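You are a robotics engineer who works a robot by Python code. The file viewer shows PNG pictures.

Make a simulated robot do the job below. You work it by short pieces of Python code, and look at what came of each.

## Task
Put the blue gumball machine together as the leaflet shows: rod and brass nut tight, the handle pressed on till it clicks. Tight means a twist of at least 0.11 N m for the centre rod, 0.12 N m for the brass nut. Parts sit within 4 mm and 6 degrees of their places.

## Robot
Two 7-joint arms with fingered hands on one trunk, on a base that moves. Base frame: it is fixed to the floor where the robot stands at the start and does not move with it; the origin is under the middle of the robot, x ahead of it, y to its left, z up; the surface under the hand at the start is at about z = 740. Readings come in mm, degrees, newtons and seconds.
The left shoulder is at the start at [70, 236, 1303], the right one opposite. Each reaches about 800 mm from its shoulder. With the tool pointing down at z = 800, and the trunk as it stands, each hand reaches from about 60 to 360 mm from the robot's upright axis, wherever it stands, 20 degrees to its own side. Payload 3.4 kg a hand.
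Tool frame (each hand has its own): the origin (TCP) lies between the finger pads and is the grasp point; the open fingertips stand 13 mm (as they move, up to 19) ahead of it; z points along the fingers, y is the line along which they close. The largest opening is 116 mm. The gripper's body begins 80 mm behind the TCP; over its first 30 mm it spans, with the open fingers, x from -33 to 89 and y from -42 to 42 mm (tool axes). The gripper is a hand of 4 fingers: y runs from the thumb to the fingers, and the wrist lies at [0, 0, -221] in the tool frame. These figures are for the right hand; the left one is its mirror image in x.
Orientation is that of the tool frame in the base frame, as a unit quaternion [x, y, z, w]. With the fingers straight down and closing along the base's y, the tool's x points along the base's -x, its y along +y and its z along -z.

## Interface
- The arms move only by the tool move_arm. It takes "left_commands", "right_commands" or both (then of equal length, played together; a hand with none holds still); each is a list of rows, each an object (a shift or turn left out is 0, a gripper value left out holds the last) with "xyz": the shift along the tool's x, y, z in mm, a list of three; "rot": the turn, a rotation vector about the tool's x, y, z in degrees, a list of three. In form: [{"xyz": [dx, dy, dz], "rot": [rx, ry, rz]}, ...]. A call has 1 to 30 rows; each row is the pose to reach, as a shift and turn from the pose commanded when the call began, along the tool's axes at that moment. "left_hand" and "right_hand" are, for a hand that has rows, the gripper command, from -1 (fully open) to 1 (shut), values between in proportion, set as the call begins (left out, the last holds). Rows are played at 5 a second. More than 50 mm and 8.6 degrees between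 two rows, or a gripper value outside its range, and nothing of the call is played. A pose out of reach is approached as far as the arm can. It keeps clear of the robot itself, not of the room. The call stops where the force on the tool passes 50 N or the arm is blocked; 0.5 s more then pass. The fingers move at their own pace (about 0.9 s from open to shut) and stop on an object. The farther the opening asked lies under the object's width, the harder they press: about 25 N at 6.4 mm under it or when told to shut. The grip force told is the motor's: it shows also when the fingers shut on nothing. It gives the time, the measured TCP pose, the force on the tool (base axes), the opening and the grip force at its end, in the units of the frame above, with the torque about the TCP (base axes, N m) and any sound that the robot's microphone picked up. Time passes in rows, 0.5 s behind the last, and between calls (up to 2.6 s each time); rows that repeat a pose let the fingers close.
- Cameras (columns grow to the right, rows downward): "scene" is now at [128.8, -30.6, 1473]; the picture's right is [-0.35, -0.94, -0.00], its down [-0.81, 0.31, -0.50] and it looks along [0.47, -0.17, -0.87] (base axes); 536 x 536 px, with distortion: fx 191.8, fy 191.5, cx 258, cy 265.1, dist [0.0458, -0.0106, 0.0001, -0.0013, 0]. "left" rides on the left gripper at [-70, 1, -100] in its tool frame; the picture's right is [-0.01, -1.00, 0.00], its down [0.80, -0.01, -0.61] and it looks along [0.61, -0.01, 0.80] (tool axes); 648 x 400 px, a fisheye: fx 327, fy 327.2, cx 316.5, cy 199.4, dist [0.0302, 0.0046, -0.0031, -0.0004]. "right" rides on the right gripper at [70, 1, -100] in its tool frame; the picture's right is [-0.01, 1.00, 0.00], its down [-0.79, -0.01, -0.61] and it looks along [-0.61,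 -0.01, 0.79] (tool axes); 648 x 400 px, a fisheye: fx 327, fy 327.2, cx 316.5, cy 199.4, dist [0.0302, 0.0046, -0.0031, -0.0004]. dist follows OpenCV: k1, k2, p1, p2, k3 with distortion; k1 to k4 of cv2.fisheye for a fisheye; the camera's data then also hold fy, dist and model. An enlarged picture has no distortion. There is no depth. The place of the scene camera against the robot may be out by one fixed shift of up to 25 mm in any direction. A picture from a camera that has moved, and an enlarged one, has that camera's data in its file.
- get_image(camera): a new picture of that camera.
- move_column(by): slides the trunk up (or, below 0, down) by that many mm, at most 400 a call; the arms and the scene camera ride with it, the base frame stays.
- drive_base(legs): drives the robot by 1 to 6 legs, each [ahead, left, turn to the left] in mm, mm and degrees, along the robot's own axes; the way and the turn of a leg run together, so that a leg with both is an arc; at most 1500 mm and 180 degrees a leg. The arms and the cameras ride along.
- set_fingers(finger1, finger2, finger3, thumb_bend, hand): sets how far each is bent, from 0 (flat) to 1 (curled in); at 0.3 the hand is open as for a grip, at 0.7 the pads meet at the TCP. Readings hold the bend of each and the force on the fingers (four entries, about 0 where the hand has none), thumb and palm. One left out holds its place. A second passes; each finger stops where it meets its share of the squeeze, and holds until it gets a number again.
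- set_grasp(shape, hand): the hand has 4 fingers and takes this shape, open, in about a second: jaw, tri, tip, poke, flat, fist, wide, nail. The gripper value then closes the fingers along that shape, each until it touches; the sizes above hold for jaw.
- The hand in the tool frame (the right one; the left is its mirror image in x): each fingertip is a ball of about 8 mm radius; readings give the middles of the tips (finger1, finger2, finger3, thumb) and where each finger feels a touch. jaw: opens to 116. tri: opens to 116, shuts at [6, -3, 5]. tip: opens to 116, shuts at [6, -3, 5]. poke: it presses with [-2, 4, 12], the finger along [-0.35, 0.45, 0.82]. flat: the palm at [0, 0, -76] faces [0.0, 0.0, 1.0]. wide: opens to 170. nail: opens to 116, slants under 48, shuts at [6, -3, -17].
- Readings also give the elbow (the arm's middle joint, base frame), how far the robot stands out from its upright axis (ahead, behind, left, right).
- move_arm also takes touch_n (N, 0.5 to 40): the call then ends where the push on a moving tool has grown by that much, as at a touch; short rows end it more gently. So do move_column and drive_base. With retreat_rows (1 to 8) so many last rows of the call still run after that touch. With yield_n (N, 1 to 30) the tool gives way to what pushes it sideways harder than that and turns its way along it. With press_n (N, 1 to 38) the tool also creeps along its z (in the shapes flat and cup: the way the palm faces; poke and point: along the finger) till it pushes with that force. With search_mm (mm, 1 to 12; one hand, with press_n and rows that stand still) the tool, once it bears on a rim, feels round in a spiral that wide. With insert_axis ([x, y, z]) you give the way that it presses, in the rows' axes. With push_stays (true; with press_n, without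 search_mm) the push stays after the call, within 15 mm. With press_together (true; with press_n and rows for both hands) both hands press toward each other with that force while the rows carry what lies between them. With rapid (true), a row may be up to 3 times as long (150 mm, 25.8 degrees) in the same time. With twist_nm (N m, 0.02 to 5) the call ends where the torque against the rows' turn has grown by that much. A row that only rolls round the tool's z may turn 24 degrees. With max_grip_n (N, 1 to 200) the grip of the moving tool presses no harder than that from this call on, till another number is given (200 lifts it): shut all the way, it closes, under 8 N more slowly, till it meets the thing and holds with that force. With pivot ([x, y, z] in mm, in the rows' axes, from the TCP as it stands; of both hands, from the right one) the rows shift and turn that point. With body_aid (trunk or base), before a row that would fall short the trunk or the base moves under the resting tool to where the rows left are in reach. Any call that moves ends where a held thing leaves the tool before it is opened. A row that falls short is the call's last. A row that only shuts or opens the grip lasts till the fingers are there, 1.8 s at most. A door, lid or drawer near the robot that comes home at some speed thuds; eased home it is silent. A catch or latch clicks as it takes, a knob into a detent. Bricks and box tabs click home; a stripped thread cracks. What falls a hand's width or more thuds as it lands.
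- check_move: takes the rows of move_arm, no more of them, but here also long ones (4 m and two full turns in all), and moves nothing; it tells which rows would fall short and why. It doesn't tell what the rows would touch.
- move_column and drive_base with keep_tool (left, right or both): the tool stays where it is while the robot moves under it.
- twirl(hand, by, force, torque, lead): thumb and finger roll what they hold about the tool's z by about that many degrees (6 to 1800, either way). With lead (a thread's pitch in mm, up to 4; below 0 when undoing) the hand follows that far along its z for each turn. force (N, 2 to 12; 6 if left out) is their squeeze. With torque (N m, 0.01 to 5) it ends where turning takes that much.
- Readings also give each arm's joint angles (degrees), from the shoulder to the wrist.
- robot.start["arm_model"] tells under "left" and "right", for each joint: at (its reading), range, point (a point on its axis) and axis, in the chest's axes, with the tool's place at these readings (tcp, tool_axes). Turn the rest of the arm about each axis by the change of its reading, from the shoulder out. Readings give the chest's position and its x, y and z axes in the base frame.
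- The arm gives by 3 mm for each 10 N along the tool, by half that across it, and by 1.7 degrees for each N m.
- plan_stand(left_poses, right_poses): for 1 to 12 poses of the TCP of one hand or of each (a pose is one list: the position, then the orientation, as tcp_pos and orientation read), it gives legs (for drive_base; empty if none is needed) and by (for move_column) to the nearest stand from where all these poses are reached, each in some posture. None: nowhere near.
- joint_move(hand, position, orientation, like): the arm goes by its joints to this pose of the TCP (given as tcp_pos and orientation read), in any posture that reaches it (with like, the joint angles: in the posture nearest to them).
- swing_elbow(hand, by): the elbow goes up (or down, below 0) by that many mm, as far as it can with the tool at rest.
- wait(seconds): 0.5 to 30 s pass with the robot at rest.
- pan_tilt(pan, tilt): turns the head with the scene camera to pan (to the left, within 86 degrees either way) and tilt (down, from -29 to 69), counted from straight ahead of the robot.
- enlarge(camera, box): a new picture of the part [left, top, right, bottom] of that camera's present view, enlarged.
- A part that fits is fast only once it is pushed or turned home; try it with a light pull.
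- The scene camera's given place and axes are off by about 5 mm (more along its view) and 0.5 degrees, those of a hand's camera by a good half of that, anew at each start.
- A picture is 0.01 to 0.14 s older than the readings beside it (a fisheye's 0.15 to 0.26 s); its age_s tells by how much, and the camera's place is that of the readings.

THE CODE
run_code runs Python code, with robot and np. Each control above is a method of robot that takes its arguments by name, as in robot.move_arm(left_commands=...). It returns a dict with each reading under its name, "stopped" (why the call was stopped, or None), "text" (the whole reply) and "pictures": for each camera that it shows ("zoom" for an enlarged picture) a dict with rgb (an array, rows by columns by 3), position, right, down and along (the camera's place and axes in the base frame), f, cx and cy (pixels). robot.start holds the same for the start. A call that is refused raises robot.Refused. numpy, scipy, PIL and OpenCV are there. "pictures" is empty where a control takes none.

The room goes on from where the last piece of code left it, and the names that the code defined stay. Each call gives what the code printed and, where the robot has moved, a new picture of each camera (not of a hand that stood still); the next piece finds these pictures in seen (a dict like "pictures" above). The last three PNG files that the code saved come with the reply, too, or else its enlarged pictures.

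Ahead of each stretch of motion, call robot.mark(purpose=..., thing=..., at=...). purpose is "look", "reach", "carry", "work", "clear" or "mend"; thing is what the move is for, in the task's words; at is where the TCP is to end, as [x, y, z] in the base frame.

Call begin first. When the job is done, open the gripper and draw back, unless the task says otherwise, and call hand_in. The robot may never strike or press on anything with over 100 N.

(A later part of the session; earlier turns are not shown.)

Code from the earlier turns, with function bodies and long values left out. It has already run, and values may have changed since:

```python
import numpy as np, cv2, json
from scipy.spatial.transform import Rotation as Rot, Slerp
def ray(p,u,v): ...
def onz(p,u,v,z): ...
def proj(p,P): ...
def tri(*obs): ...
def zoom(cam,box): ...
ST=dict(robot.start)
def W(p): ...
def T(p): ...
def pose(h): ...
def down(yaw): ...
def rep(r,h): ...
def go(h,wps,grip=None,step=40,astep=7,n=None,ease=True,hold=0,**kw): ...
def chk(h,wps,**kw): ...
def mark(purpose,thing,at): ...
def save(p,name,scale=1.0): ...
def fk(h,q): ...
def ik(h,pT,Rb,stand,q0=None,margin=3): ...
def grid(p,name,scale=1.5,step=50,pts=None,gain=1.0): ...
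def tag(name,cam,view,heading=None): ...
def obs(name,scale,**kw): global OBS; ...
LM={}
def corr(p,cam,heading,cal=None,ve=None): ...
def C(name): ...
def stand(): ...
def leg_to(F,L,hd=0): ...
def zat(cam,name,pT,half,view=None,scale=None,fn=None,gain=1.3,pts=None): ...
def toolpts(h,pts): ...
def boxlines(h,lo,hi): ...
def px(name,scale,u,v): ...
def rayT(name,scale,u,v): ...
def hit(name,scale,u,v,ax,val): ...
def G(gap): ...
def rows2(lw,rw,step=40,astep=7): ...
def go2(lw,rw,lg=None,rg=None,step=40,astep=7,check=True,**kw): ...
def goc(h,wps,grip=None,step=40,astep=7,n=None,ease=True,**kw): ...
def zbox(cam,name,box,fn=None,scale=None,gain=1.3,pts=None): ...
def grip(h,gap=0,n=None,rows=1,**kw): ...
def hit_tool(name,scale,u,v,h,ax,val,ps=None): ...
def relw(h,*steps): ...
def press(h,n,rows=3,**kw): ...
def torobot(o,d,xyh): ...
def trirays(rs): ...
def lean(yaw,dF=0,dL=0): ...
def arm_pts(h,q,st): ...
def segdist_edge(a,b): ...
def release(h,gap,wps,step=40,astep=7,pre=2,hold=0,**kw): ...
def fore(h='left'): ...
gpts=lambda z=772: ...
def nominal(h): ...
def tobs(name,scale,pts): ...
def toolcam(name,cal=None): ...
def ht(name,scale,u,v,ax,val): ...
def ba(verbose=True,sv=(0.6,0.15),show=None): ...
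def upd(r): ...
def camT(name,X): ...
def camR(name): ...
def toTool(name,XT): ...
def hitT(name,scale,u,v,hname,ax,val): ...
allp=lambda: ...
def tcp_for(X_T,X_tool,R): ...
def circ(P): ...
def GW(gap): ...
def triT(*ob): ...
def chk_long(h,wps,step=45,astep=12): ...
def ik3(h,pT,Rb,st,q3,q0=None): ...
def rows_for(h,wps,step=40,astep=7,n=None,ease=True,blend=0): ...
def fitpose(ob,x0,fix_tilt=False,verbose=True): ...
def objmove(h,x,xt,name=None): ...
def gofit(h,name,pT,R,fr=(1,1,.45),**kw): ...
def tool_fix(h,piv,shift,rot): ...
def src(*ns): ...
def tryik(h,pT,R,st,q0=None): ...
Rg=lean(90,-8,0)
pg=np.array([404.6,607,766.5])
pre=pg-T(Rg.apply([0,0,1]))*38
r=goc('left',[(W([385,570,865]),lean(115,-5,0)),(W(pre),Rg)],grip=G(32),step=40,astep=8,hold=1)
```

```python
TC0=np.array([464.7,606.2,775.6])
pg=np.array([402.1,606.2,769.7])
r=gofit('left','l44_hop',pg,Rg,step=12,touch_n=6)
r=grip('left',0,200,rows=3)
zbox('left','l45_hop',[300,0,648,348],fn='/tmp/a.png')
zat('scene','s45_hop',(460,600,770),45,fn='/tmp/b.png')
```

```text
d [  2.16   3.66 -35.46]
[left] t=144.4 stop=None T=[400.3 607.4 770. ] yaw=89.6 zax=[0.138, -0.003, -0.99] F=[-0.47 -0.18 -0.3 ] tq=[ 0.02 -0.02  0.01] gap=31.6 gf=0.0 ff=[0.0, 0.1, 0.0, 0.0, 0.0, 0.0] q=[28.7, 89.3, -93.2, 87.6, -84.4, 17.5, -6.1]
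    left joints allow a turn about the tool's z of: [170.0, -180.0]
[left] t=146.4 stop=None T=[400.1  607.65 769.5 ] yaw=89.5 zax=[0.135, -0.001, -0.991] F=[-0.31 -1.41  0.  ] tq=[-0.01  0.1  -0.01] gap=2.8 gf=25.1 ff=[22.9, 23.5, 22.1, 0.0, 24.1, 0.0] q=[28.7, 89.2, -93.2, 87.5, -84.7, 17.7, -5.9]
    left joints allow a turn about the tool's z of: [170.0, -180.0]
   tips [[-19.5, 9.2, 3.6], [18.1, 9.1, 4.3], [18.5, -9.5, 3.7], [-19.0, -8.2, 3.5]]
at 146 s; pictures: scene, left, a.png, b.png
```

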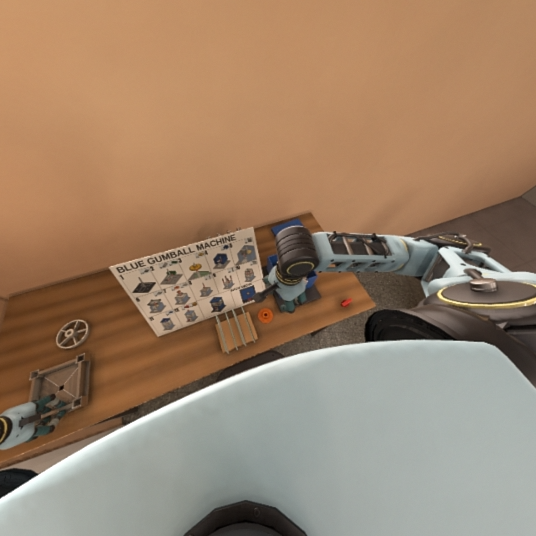

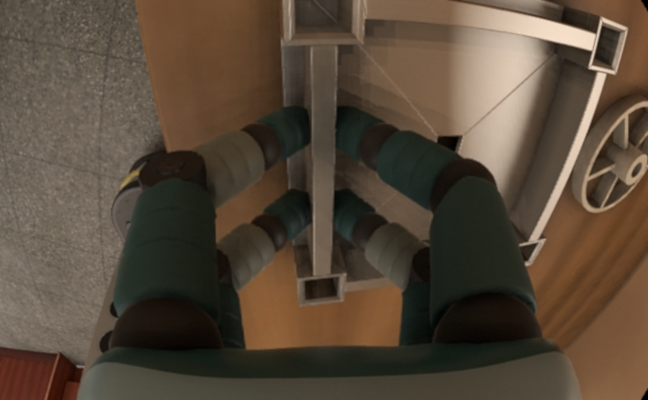

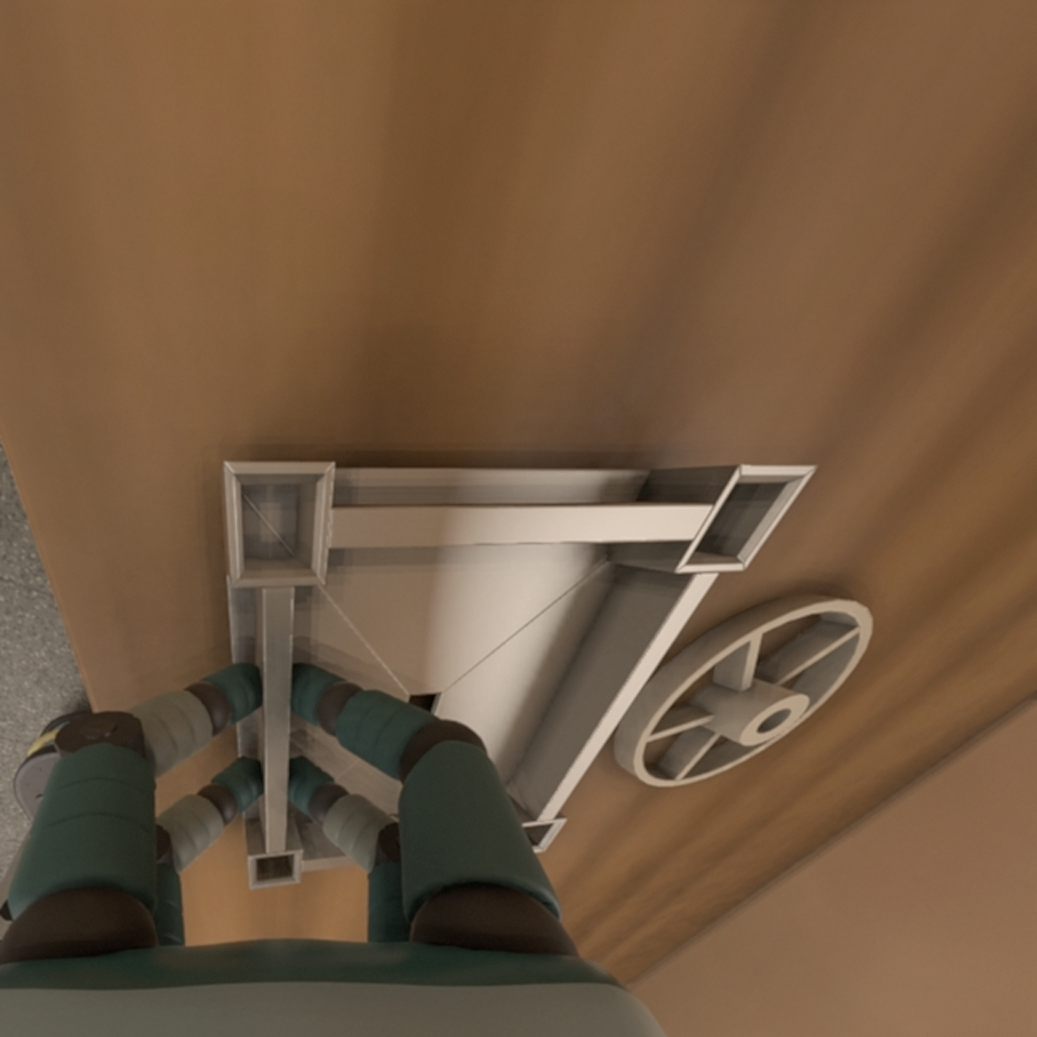

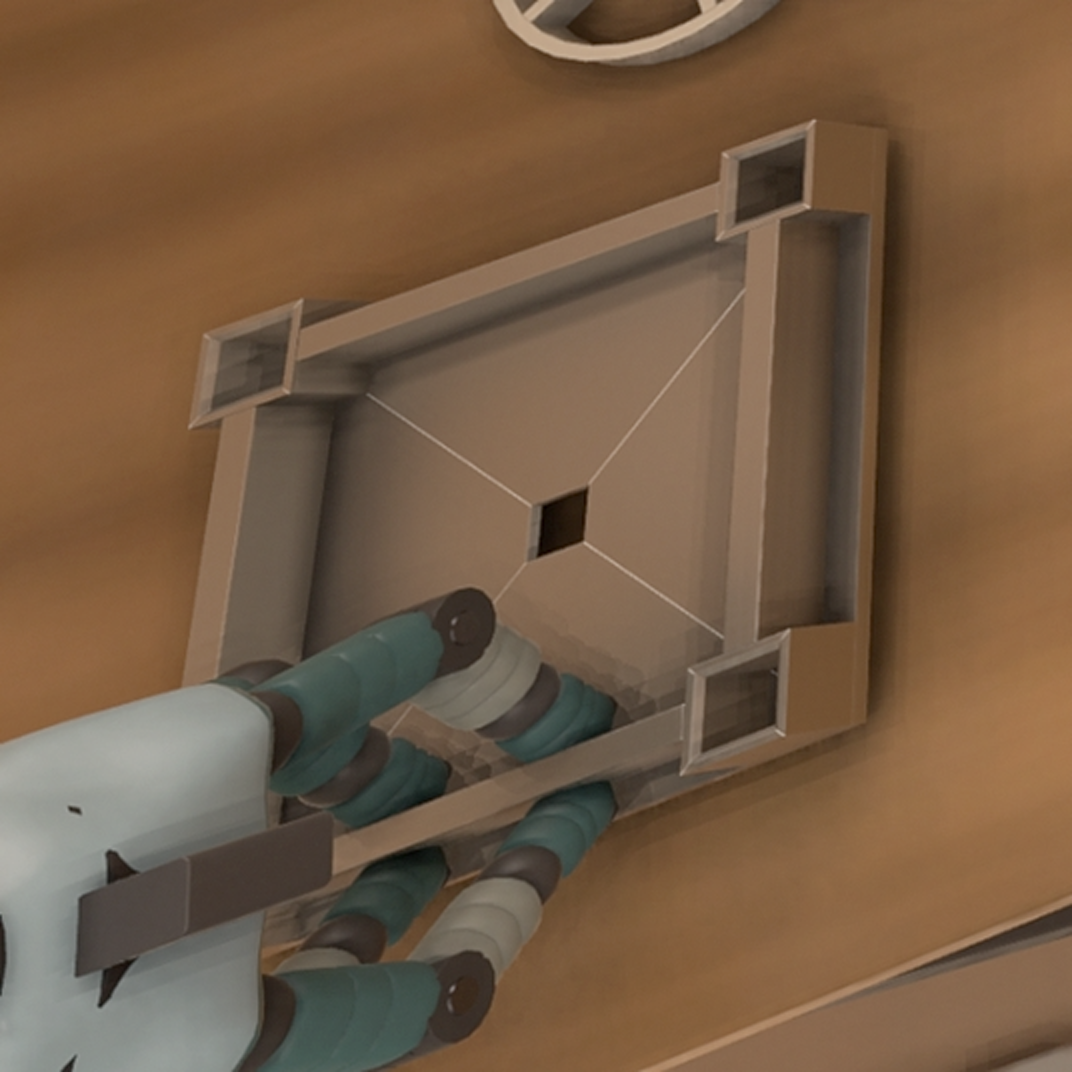

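```python
mark('carry','grey tray',W([495,-210,872]))
r=go('left',relw('left',([0,0,35],0)),step=10,hold=1)
zbox('left','l46_hop',[300,0,648,348],fn='/tmp/a.png')
zat('scene','s46_hop',(460,600,800),45,fn='/tmp/b.png')
```

```text
[left] t=147.9 stop=None T=[400.34 609.24 805.2 ] yaw=89.7 zax=[0.128, -0.004, -0.992] F=[ 0.28  0.11 -5.4 ] tq=[ 0.02  0.29 -0.01] gap=2.8 gf=24.6 ff=[26.2, 25.4, 25.1, 0.0, 27.3, 0.1] q=[29.5, 95.9, -91.0, 94.5, -86.7, 21.0, -4.0]
    left joints allow a turn about the tool's z of: [170.0, -170.0]
at 148 s; pictures: scene, left, a.png, b.png
```

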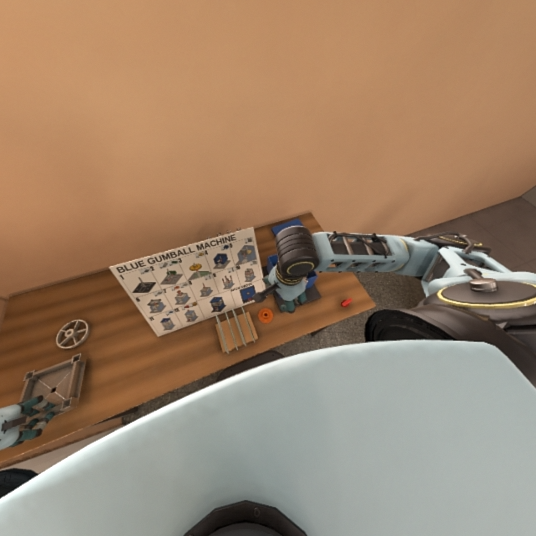

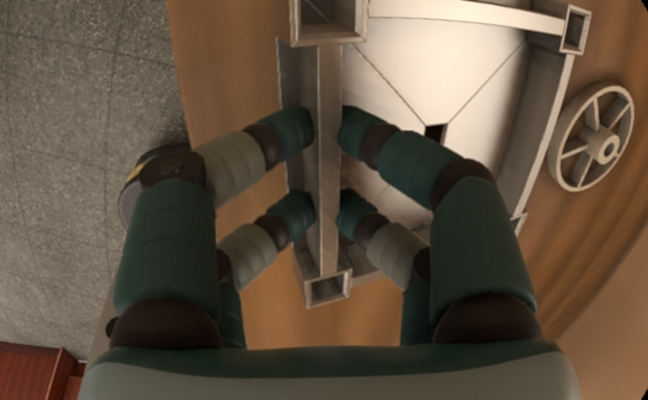

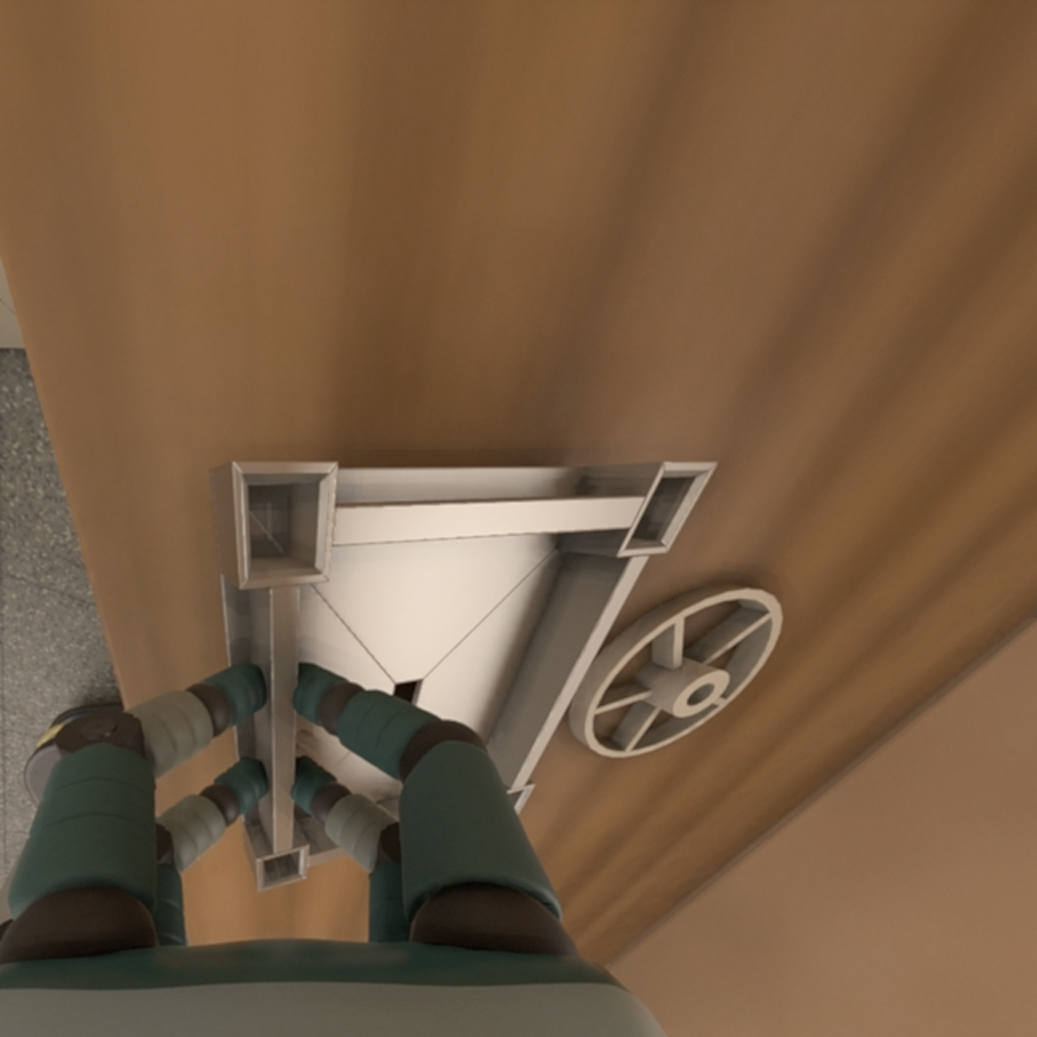

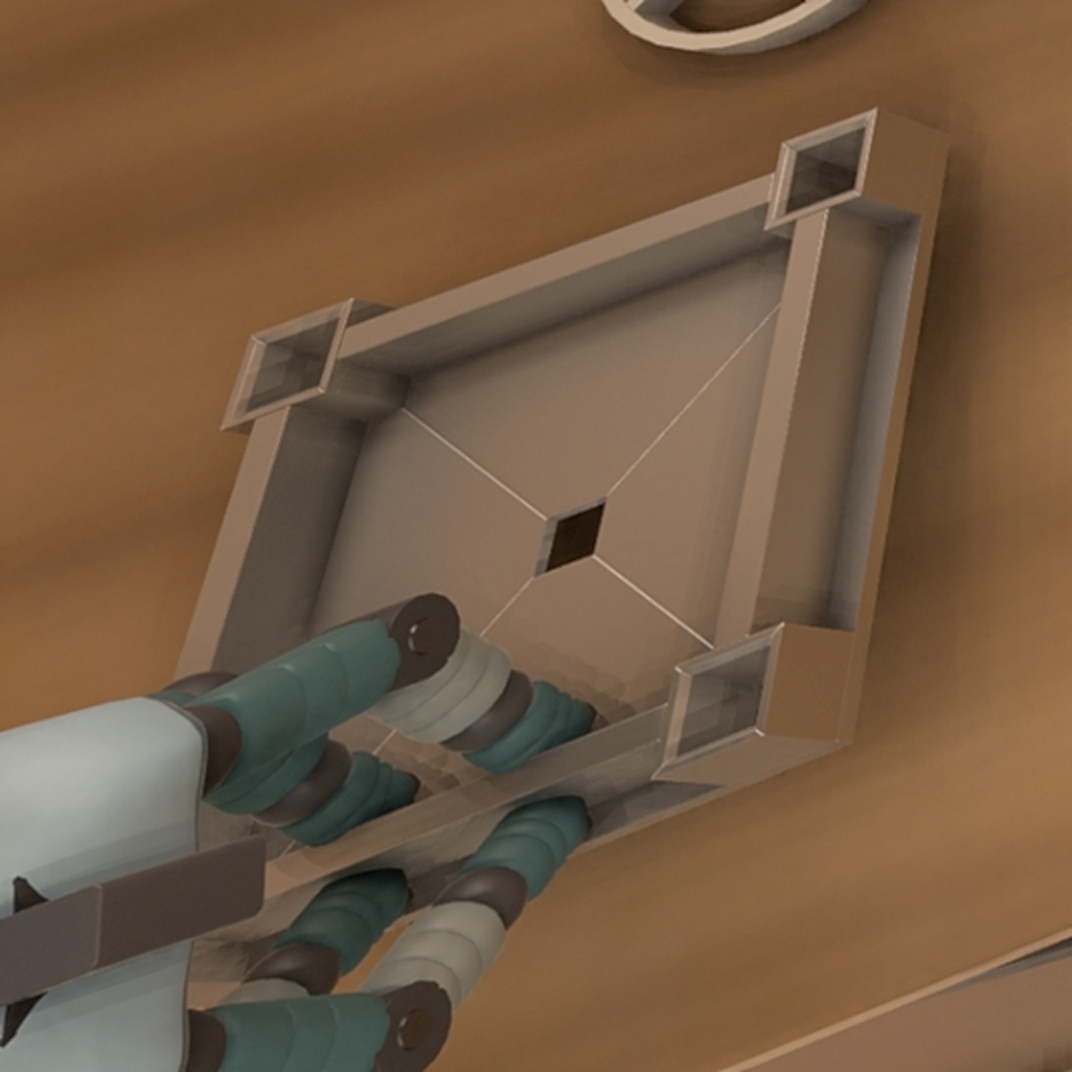

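```python
A_,B_=73.25,50.5
def TM(k):
    if k[:2]=='th': return np.array([6.85 if k[3]=='f' else -6.85,6.85 if k[4]=='l' else -6.85,-21.9])
    sF=1 if k[1]=='F' else -1;sL=1 if k[2]=='L' else -1
    f=(A_ if (k[4]=='f')==(sF>0) else B_)*sF;l=(A_ if (k[5]=='l')==(sL>0) else B_)*sL
    return np.array([f,l,0])
def tob(name,s,**kw): return [(name,s,uv,TM(k)) for k,uv in kw.items()]
o45=tob('l45_hop',1.6,tNL_nl=(224,462),tNL_fl=(334,462),tNL_fr=(326,585),tNL_nr=(230,587),tFL_nl=(740,465),tFL_fl=(817,466),tFL_fr=(744,569),tFL_nr=(676,572),tNR_nl=(249,856),tNR_fl=(302,850),tNR_fr=(300,882),tNR_nr=(251,889),tFR_fl=(566,818),tFR_fr=(541,851))
o46=tob('l46_hop',1.6,tNL_nl=(232,462),tNL_fl=(338,462),tNL_fr=(329,580),tNL_nr=(240,589),tFL_nl=(664,462),tFL_fl=(716,463),tFL_fr=(667,551),tFL_nr=(618,557),tNR_nl=(256,859),tNR_fl=(307,846),tNR_fr=(306,878),tNR_nr=(258,891),tFR_fl=(535,784),th_nl=(395,683),th_fl=(422,680))
s46=tob('s46_hop',2,tFL_fl=(251,337),tFL_fr=(353,298),tFL_nr=(323,390),tFL_nl=(221,430),tFR_fl=(782,145),tFR_fr=(878,108),tFR_nr=(860,193),tFR_nl=(765,230),tNR_fl=(675,667),tNR_fr=(784,624),tNR_nr=(762,733),tNR_nl=(653,778),th_fl=(546,519),th_fr=(609,495),th_nr=(595,555),th_nl=(533,578))
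x45=fitpose(o45,TC0);x46=fitpose(o46,TC0+[0,0,20]);x=fitpose(s46,TC0+[0,0,20]);x=fitpose(o46+s46,TC0+[0,0,20])
R=Rot.from_rotvec(np.radians(x[3:]));print('far lip bottom',x[:3]+R.apply([65,0,-35]))
```

```text
pose [465.11 606.2  774.87   0.26   0.41  -0.04] res [0.2 0.5 1.3 1.2 0.5 0.4 0.5 0.5 0.7 0.1 0.4 0.6 0.2 1.2]
pose [464.23 608.27 800.44  -0.13  10.33   0.62] res [0.6 0.6 0.8 0.6 0.3 0.9 0.8 0.7 0.4 0.6 0.4 0.6 0.4 0.5 1.2]
pose [464.09 606.68 801.25  -0.14  10.14   0.75] res [0.9 0.6 1.  0.1 1.3 0.9 0.7 0.4 0.6 0.6 0.6 0.  0.6 0.7 0.4 0.4]
pose [464.56 608.06 799.74  -0.04  10.09   0.67] res [1.8 1.4 1.  0.8 0.9 0.6 1.1 0.9 0.9 1.4 1.  0.8 0.6 0.3 1.4 1.  0.7 0.9 0.4 0.8 1.4 1.  0.3 0.5 1.  0.4 0.4 0.3 1.1 0.8 0.6]
far lip bottom [522.42 608.76 753.89]
at 148 s; pictures: none, as the robot has not moved
```

```python
Rc_=lean(89.3,-18.5,0)
wps=[(W([402,595,860]),lean(89.3,-15,0)),(W([415,500,925]),Rc_),(W([435,330,955]),Rc_),(W([448,130,958]),Rc_)]
r=goc('left',wps,step=34,astep=4,hold=1)
zbox('left','l47_hop',[300,0,648,348],fn='/tmp/a.png')
```

```text
left hand would fall short: row 9, 10, 11, 12, 13, 14, 15, 16, 17, 18 (row 9: joint 4 at its end (1 is at the shoulder); short by 31.0 mm and 0.0 degrees; another posture of the arm reaches the last pose; with body_aid the robot looks for a place from which the rows are in reach)
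left fingertips at the last pose, as now bent (base frame): [[466.0, -23.0, 950.0], [452.0, -58.0, 950.0], [468.0, -65.0, 955.0], [482.0, -29.0, 955.0]]
Traceback (most recent call last):
  File "code115", line 3, in <module>
    r=goc('left',wps,step=34,astep=4,hold=1)
  File "code19", line 17, in goc
    if 'every row is in reach' not in c['text']: print(c['text']);raise RuntimeError('out of reach')
                                                                  ^^^^^^^^^^^^^^^^^^^^^^^^^^^^^^^^^^
RuntimeError: out of reach
at 148 s; pictures: scene
```

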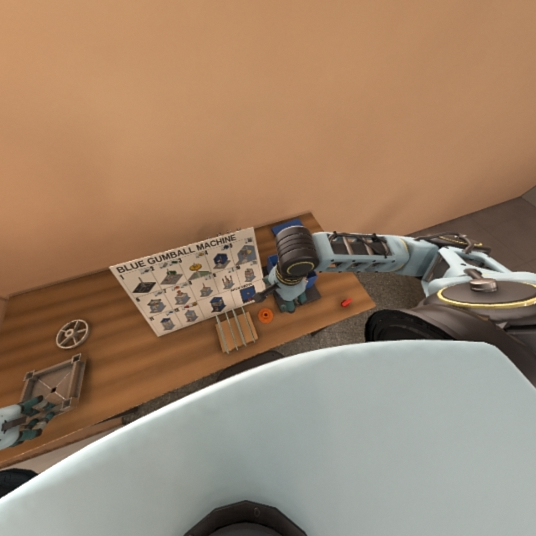

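```python
r=upd(robot.move_column(by=110));print(r['stopped'],stand(),T(pose('left')[0]))
wps=[(W([415,540,935]),lean(89.3,-15,0)),(W([435,400,955]),Rc_),(W([446,250,958]),Rc_),(W([448,130,958]),Rc_)]
r=goc('left',wps,step=34,astep=4,hold=1)
zbox('left','l47_hop',[300,0,648,348],fn='/tmp/a.png')
```

```text
None [ 156.18   61.64 1401.2     0.  ] [401.44 609.45 914.6 ]
left hand would fall short: row 10 (row 10: joint 5 at its end (1 is at the shoulder); short by 7.0 mm and 0.0 degrees; another posture of the arm reaches the last pose; with body_aid the robot looks for a place from which the rows are in reach)
left fingertips at the last pose, as now bent (base frame): [[466.0, -22.0, 952.0], [453.0, -58.0, 952.0], [469.0, -64.0, 957.0], [482.0, -28.0, 957.0]]
Traceback (most recent call last):
  File "code116", line 3, in <module>
    r=goc('left',wps,step=34,astep=4,hold=1)
  File "code19", line 17, in goc
    if 'every row is in reach' not in c['text']: print(c['text']);raise RuntimeError('out of reach')
                                                                  ^^^^^^^^^^^^^^^^^^^^^^^^^^^^^^^^^^
RuntimeError: out of reach
at 150 s; pictures: scene, right, left
```

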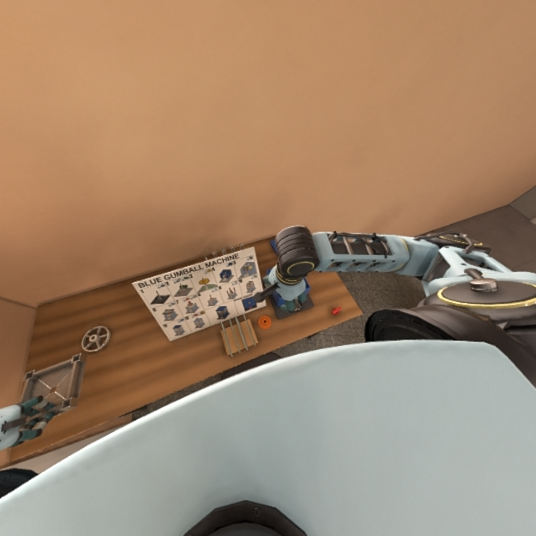

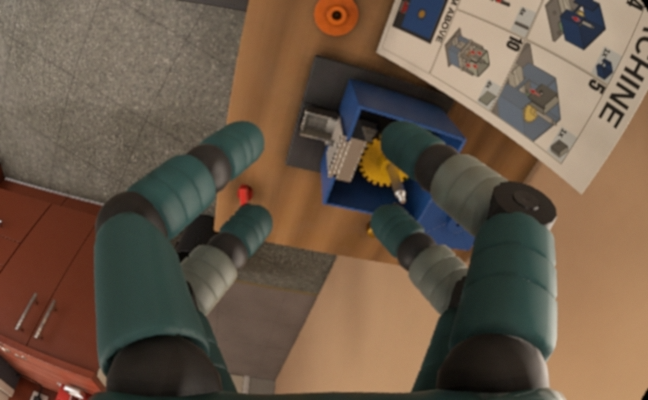

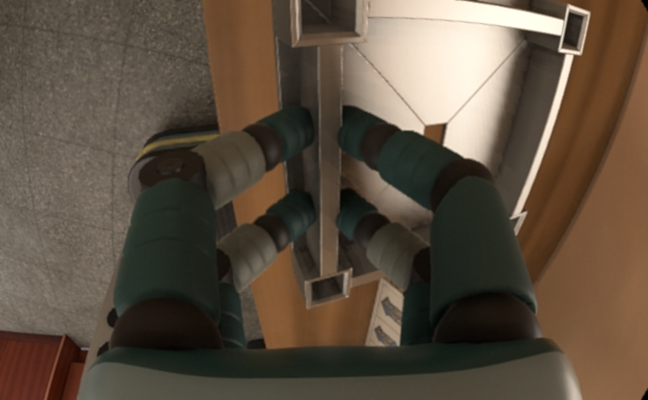

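```python
def ck(h,wps,step=34,astep=4):
    rows=rows_for(h,wps,step,astep);c=robot.check_move(**{h+'_commands':rows});print(len(rows),c['text'].split('\n')[0][:170]);return 'every row is in reach' in c['text']
V=[[(W([415,540,930]),lean(89.3,-11,0)),(W([440,400,945]),lean(89.3,-13,0)),(W([448,250,955]),lean(89.3,-16,0)),(W([448,130,958]),Rc_)],
[(W([425,540,930]),lean(89.3,-12,0)),(W([452,400,945]),lean(89.3,-14,0)),(W([450,250,955]),lean(89.3,-15,0)),(W([448,130,958]),Rc_)],
[(W([425,540,930]),lean(89.3,-14,0)),(W([452,400,950]),lean(89.3,-16,0)),(W([450,250,958]),lean(89.3,-17,0)),(W([448,130,958]),Rc_)]]
for v in V: ck('left',v)
```

```text
16 every row is in reach
16 every row is in reach
16 every row is in reach
at 150 s; pictures: scene
```

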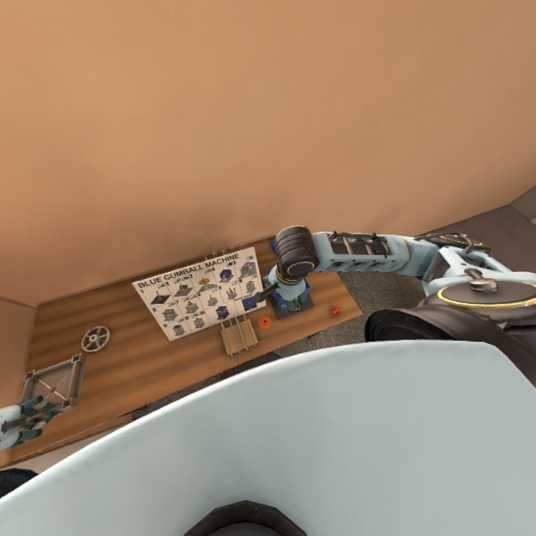

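```python
r=go('left',V[1],step=32,astep=4)
im0=r['pictures']['left']['rgb'].copy()
r=upd(robot.drive_base(legs=[leg_to(152,-279,0)]));print(r['stopped'],stand());rep(r,'left')
zbox('left','l47_hop',[300,0,648,348],fn='/tmp/a.png')
zat('scene','s47_hop',(540,-210,900),45,fn='/tmp/b.png')
```

```text
[left] t=154.9 stop=None T=[449.02 130.09 959.7 ] yaw=89.5 zax=[0.315, 0.001, -0.949] F=[ 0.98 -0.05 -4.8 ] tq=[ 0.01  0.31 -0.05] gap=2.8 gf=25.4 ff=[26.8, 26.0, 26.4, 0.1, 26.6, 0.1] q=[36.1, 35.7, -92.6, 123.8, -163.9, 87.6, 91.2]
    left joints allow a turn about the tool's z of: [320.0, -80.0]
Traceback (most recent call last):
  File "code118", line 2, in <module>
    im0=r['pictures']['left']['rgb'].copy()
        ~~~~~~~~~~~~~^^^^^^^^
KeyError: 'left'
at 155 s; pictures: scene, left
```

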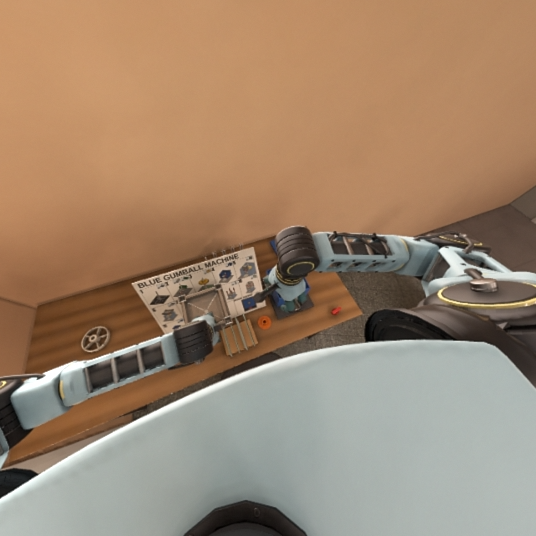

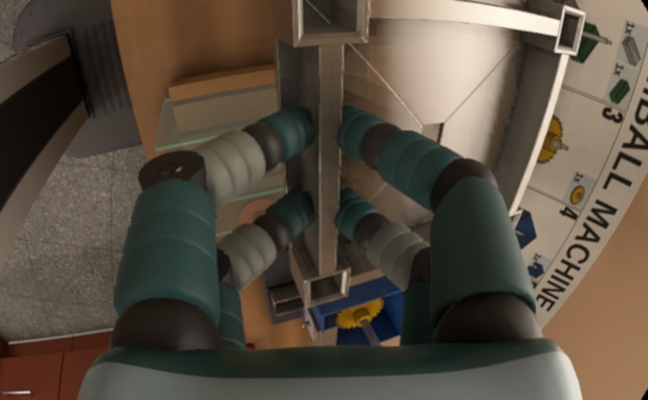

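```python
ok=ck('left',relw('left',([50,0,0],0),([50,0,-95],0)),20)
if ok:
    r=upd(robot.drive_base(legs=[leg_to(152,-279,0)]));print(r['stopped'],stand());rep(r,'left')
    zbox('left','l47_hop',[300,0,648,348],fn='/tmp/a.png')
    zat('scene','s47_hop',(540,-210,900),45,fn='/tmp/b.png')
```

```text
9 every row is in reach
stopped in leg 1: the robot was blocked (the scanner: something stands in the base's way); the commanded pose is now the measured one [ 149.06 -252.93 1401.4    -0.3 ]
[left] t=161.6 stop=stopped in leg 1: the robot was blocked (the scanner: something stands in the base's way); the commanded pose is now the measured one T=[ 444.52 -183.78  959.3 ] yaw=89.3 zax=[0.316, -0.002, -0.949] F=[ 0.84  0.33 -4.4 ] tq=[-0.01  0.31  0.  ] gap=3.1 gf=25.2 ff=[26.5, 26.2, 26.8, 0.1, 25.8, 0.1] q=[36.1, 35.7, -92.6, 123.8, -163.9, 87.6, 91.1]
    stops so far: 1 | stopped in leg 1: the robot was blocked (the scanner: something stands in the base's way); the commanded pose is now the measured one
at 162 s; pictures: scene, right, left, a.png, b.png
```

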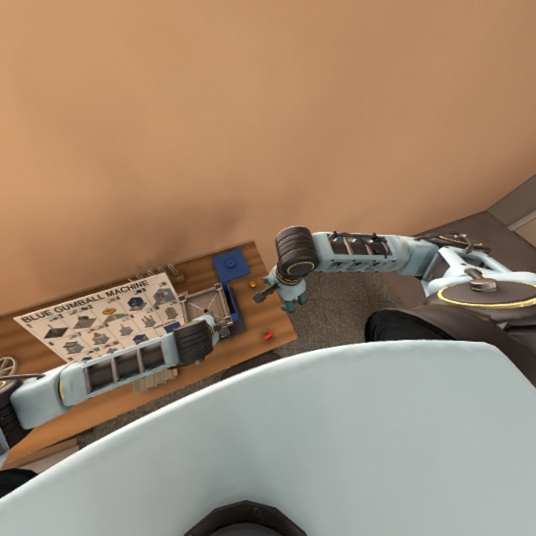

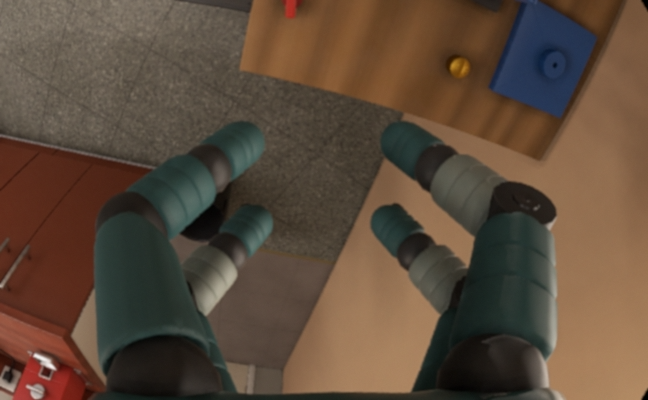

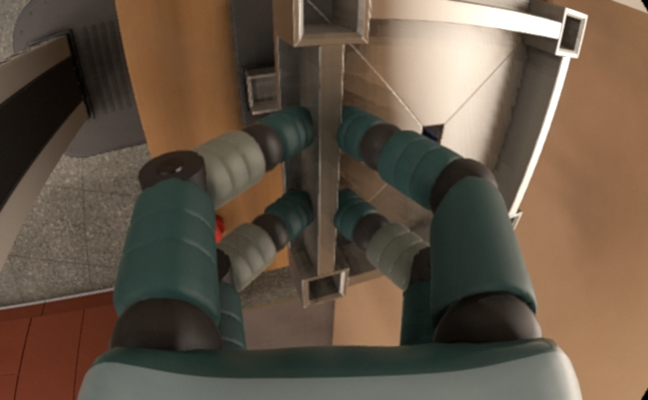

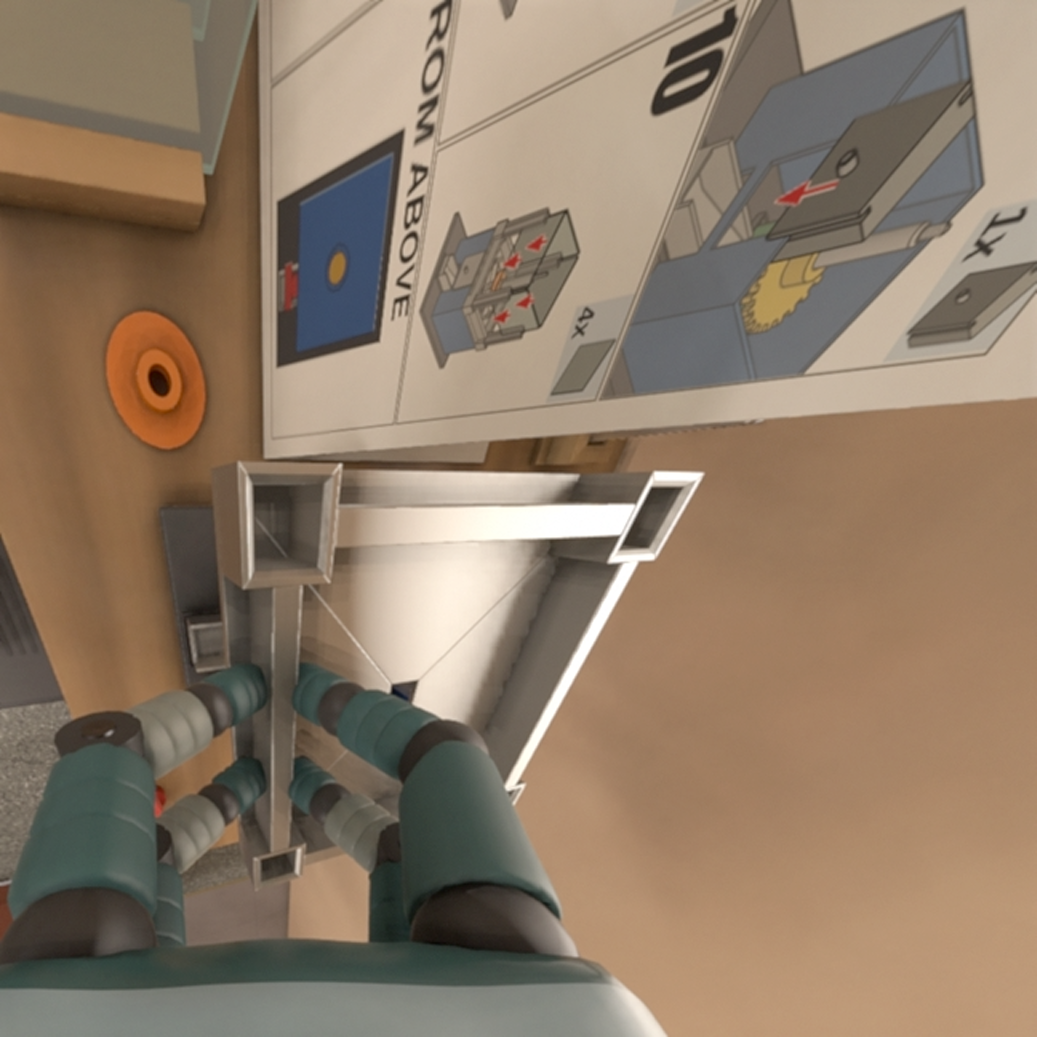

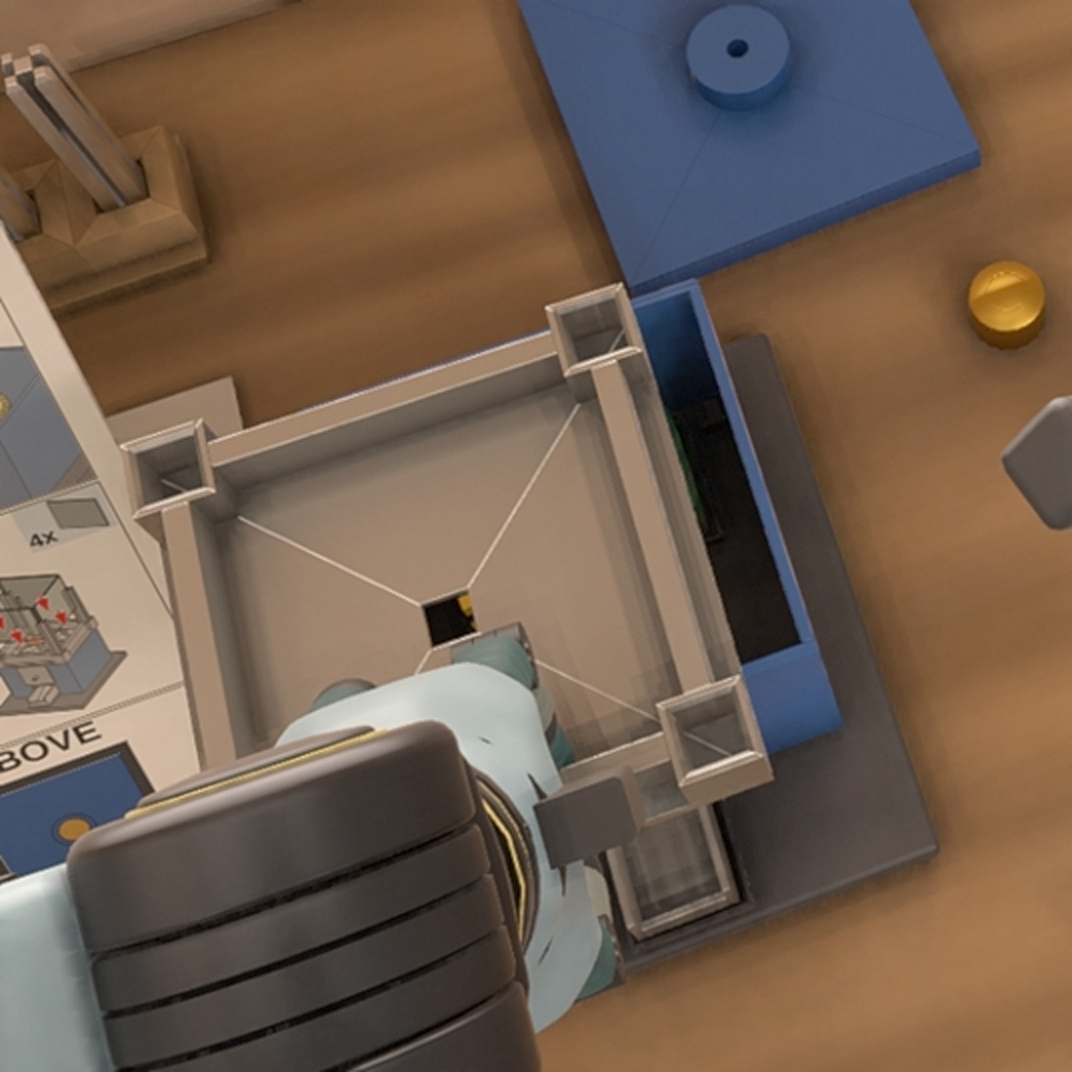

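```python
obs('s47_hop',2,H_fr=(697,279),H_nr=(817,642),lid_hole=(737,47),lid_nr=(979,150),nut_top=(1007,298),lid_nl=(634,273),pl_nr=(937,848),pl_fr=(766,334))
obs('s43_box',2,H_fl=(198,312),H_fr=(657,164),H_nr=(843,586),H_nl=(341,759),tip=(510,361),pl_nr=(937,846),pl_fl=(176,416),pl_nl=(373,1059))
obs('l47_hop',1.6,orange_top=(160,380),pl_nl=(160,508))
ba(sv=(1.1,0.15),verbose=False)
for k in ['H_fl','H_fr','H_nr','H_nl','tip','ring2','lid_hole','nut_top','orange_top']: print(k,LM[k].round(1))
o47=tob('l47_hop',1.6,tNL_nl=(238,462),tNL_fl=(343,464),tNL_fr=(332,581),tNL_nr=(243,587),tFL_nl=(652,472),tFL_fl=(704,473),tFL_fr=(657,558),tFL_nr=(609,562),tNR_nl=(252,858),tNR_fl=(304,844),tNR_fr=(301,875),tNR_nr=(255,890),tFR_fl=(524,784),th_nl=(393,684),th_fl=(419,680))
s47=tob('s47_hop',2,tFL_fl=(120,446),tFL_fr=(202,419),tFL_nr=(216,491),tFL_nl=(134,518),tFR_fl=(545,306),tFR_fr=(623,283),tFR_nr=(643,350),tFR_nl=(563,376),tNR_fl=(657,702),tNR_fr=(741,675),tNR_nr=(765,753),tNR_nl=(680,784),th_fl=(421,605),th_fr=(470,588))
x0=[506,-184,962]
xl=fitpose(o47,x0);xs=fitpose(s47,x0);x=fitpose(o47+s47,x0)
print(camT('l47_hop',[0,0,0]),T(pose('left')[0]))
```

```text
H_fl [ 628.4 -140.7  853.3]
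H_fr [ 627.6 -279.7  853.4]
H_nr [ 490.  -279.7  853.2]
H_nl [ 491.4 -139.8  853.4]
tip [ 557.4 -210.4  911.4]
ring2 [ 557.9 -210.5  897.3]
lid_hole [ 760.1 -324.   772.7]
nut_top [ 622.9 -390.9  759.6]
orange_top [448.1 -64.7 755.2]
pose [ 508.94 -185.14  964.47    0.56    0.39   -0.48] res [0.8 0.9 1.2 0.5 1.7 0.3 1.5 0.3 0.9 0.3 0.7 0.2 0.7 1.3 0.6]
pose [ 506.93 -185.42  966.88    0.37    0.77   -0.32] res [0.6 0.5 0.3 0.2 1.1 0.5 0.5 1.5 0.8 0.9 0.6 0.5 0.3 0.8]
pose [ 508.33 -185.08  964.62    0.97    0.72   -0.43] res [0.8 1.3 1.9 1.1 1.8 0.3 1.9 0.7 0.4 0.4 0.9 0.9 1.  2.  0.8 1.6 0.8 1.3 1.5 1.1 0.6 0.6 1.5 0.2 1.7 1.4 0.8 1.4 1.6]
[ 445.74 -184.41  959.86] [ 444.52 -183.78  959.3 ]
at 162 s; pictures: none, as the robot has not moved
```

```python
xn=np.r_[(xl[:3]+xs[:3])/2,0.5,0.55,-0.42];xn[2]=965
p1,R1=objmove('left',xn,[557.8,-210.4,950,0,0,-0.3])
p0,R0=pose('left')
r=goc('left',[(p0+(p1-p0)*[.6,.6,.2],R1),(p1,R1)],step=16)
r=go('left',relw('left',([0,0,-23],0)),step=5,touch_n=4,hold=1)
zbox('left','l48_hop',[300,0,648,348],fn='/tmp/a.png')
zat('scene','s48_hop',(550,-215,900),36,fn='/tmp/b.png')
zbox('left','l48_z',[385,85,485,185],fn='/tmp/c.png')
```

```text
[left] t=163.0 stop=None T=[ 495.08 -208.83  943.3 ] yaw=89.5 zax=[0.322, -0.009, -0.947] F=[ 0.98 -0.58 -4.  ] tq=[ 0.04  0.28 -0.02] gap=3.1 gf=24.8 ff=[26.6, 25.7, 26.4, 0.1, 25.7, 0.0] q=[38.3, 29.2, -89.4, 112.0, -160.3, 83.0, 87.0]
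    left joints allow a turn about the tool's z of: [310.0, -90.0] | stops so far: 1
[left] t=164.7 stop=None T=[ 494.65 -209.1   922.3 ] yaw=89.5 zax=[0.324, -0.01, -0.946] F=[ 0.32  0.02 -5.5 ] tq=[-0.02  0.33  0.04] gap=3.0 gf=25.1 ff=[26.6, 25.5, 26.3, 0.0, 25.9, 0.0] q=[36.9, 28.2, -90.4, 108.0, -162.0, 79.7, 87.1]
    left joints allow a turn about the tool's z of: [310.0, -90.0] | stops so far: 1
at 165 s; pictures: scene, left, a.png, b.png, c.png
```

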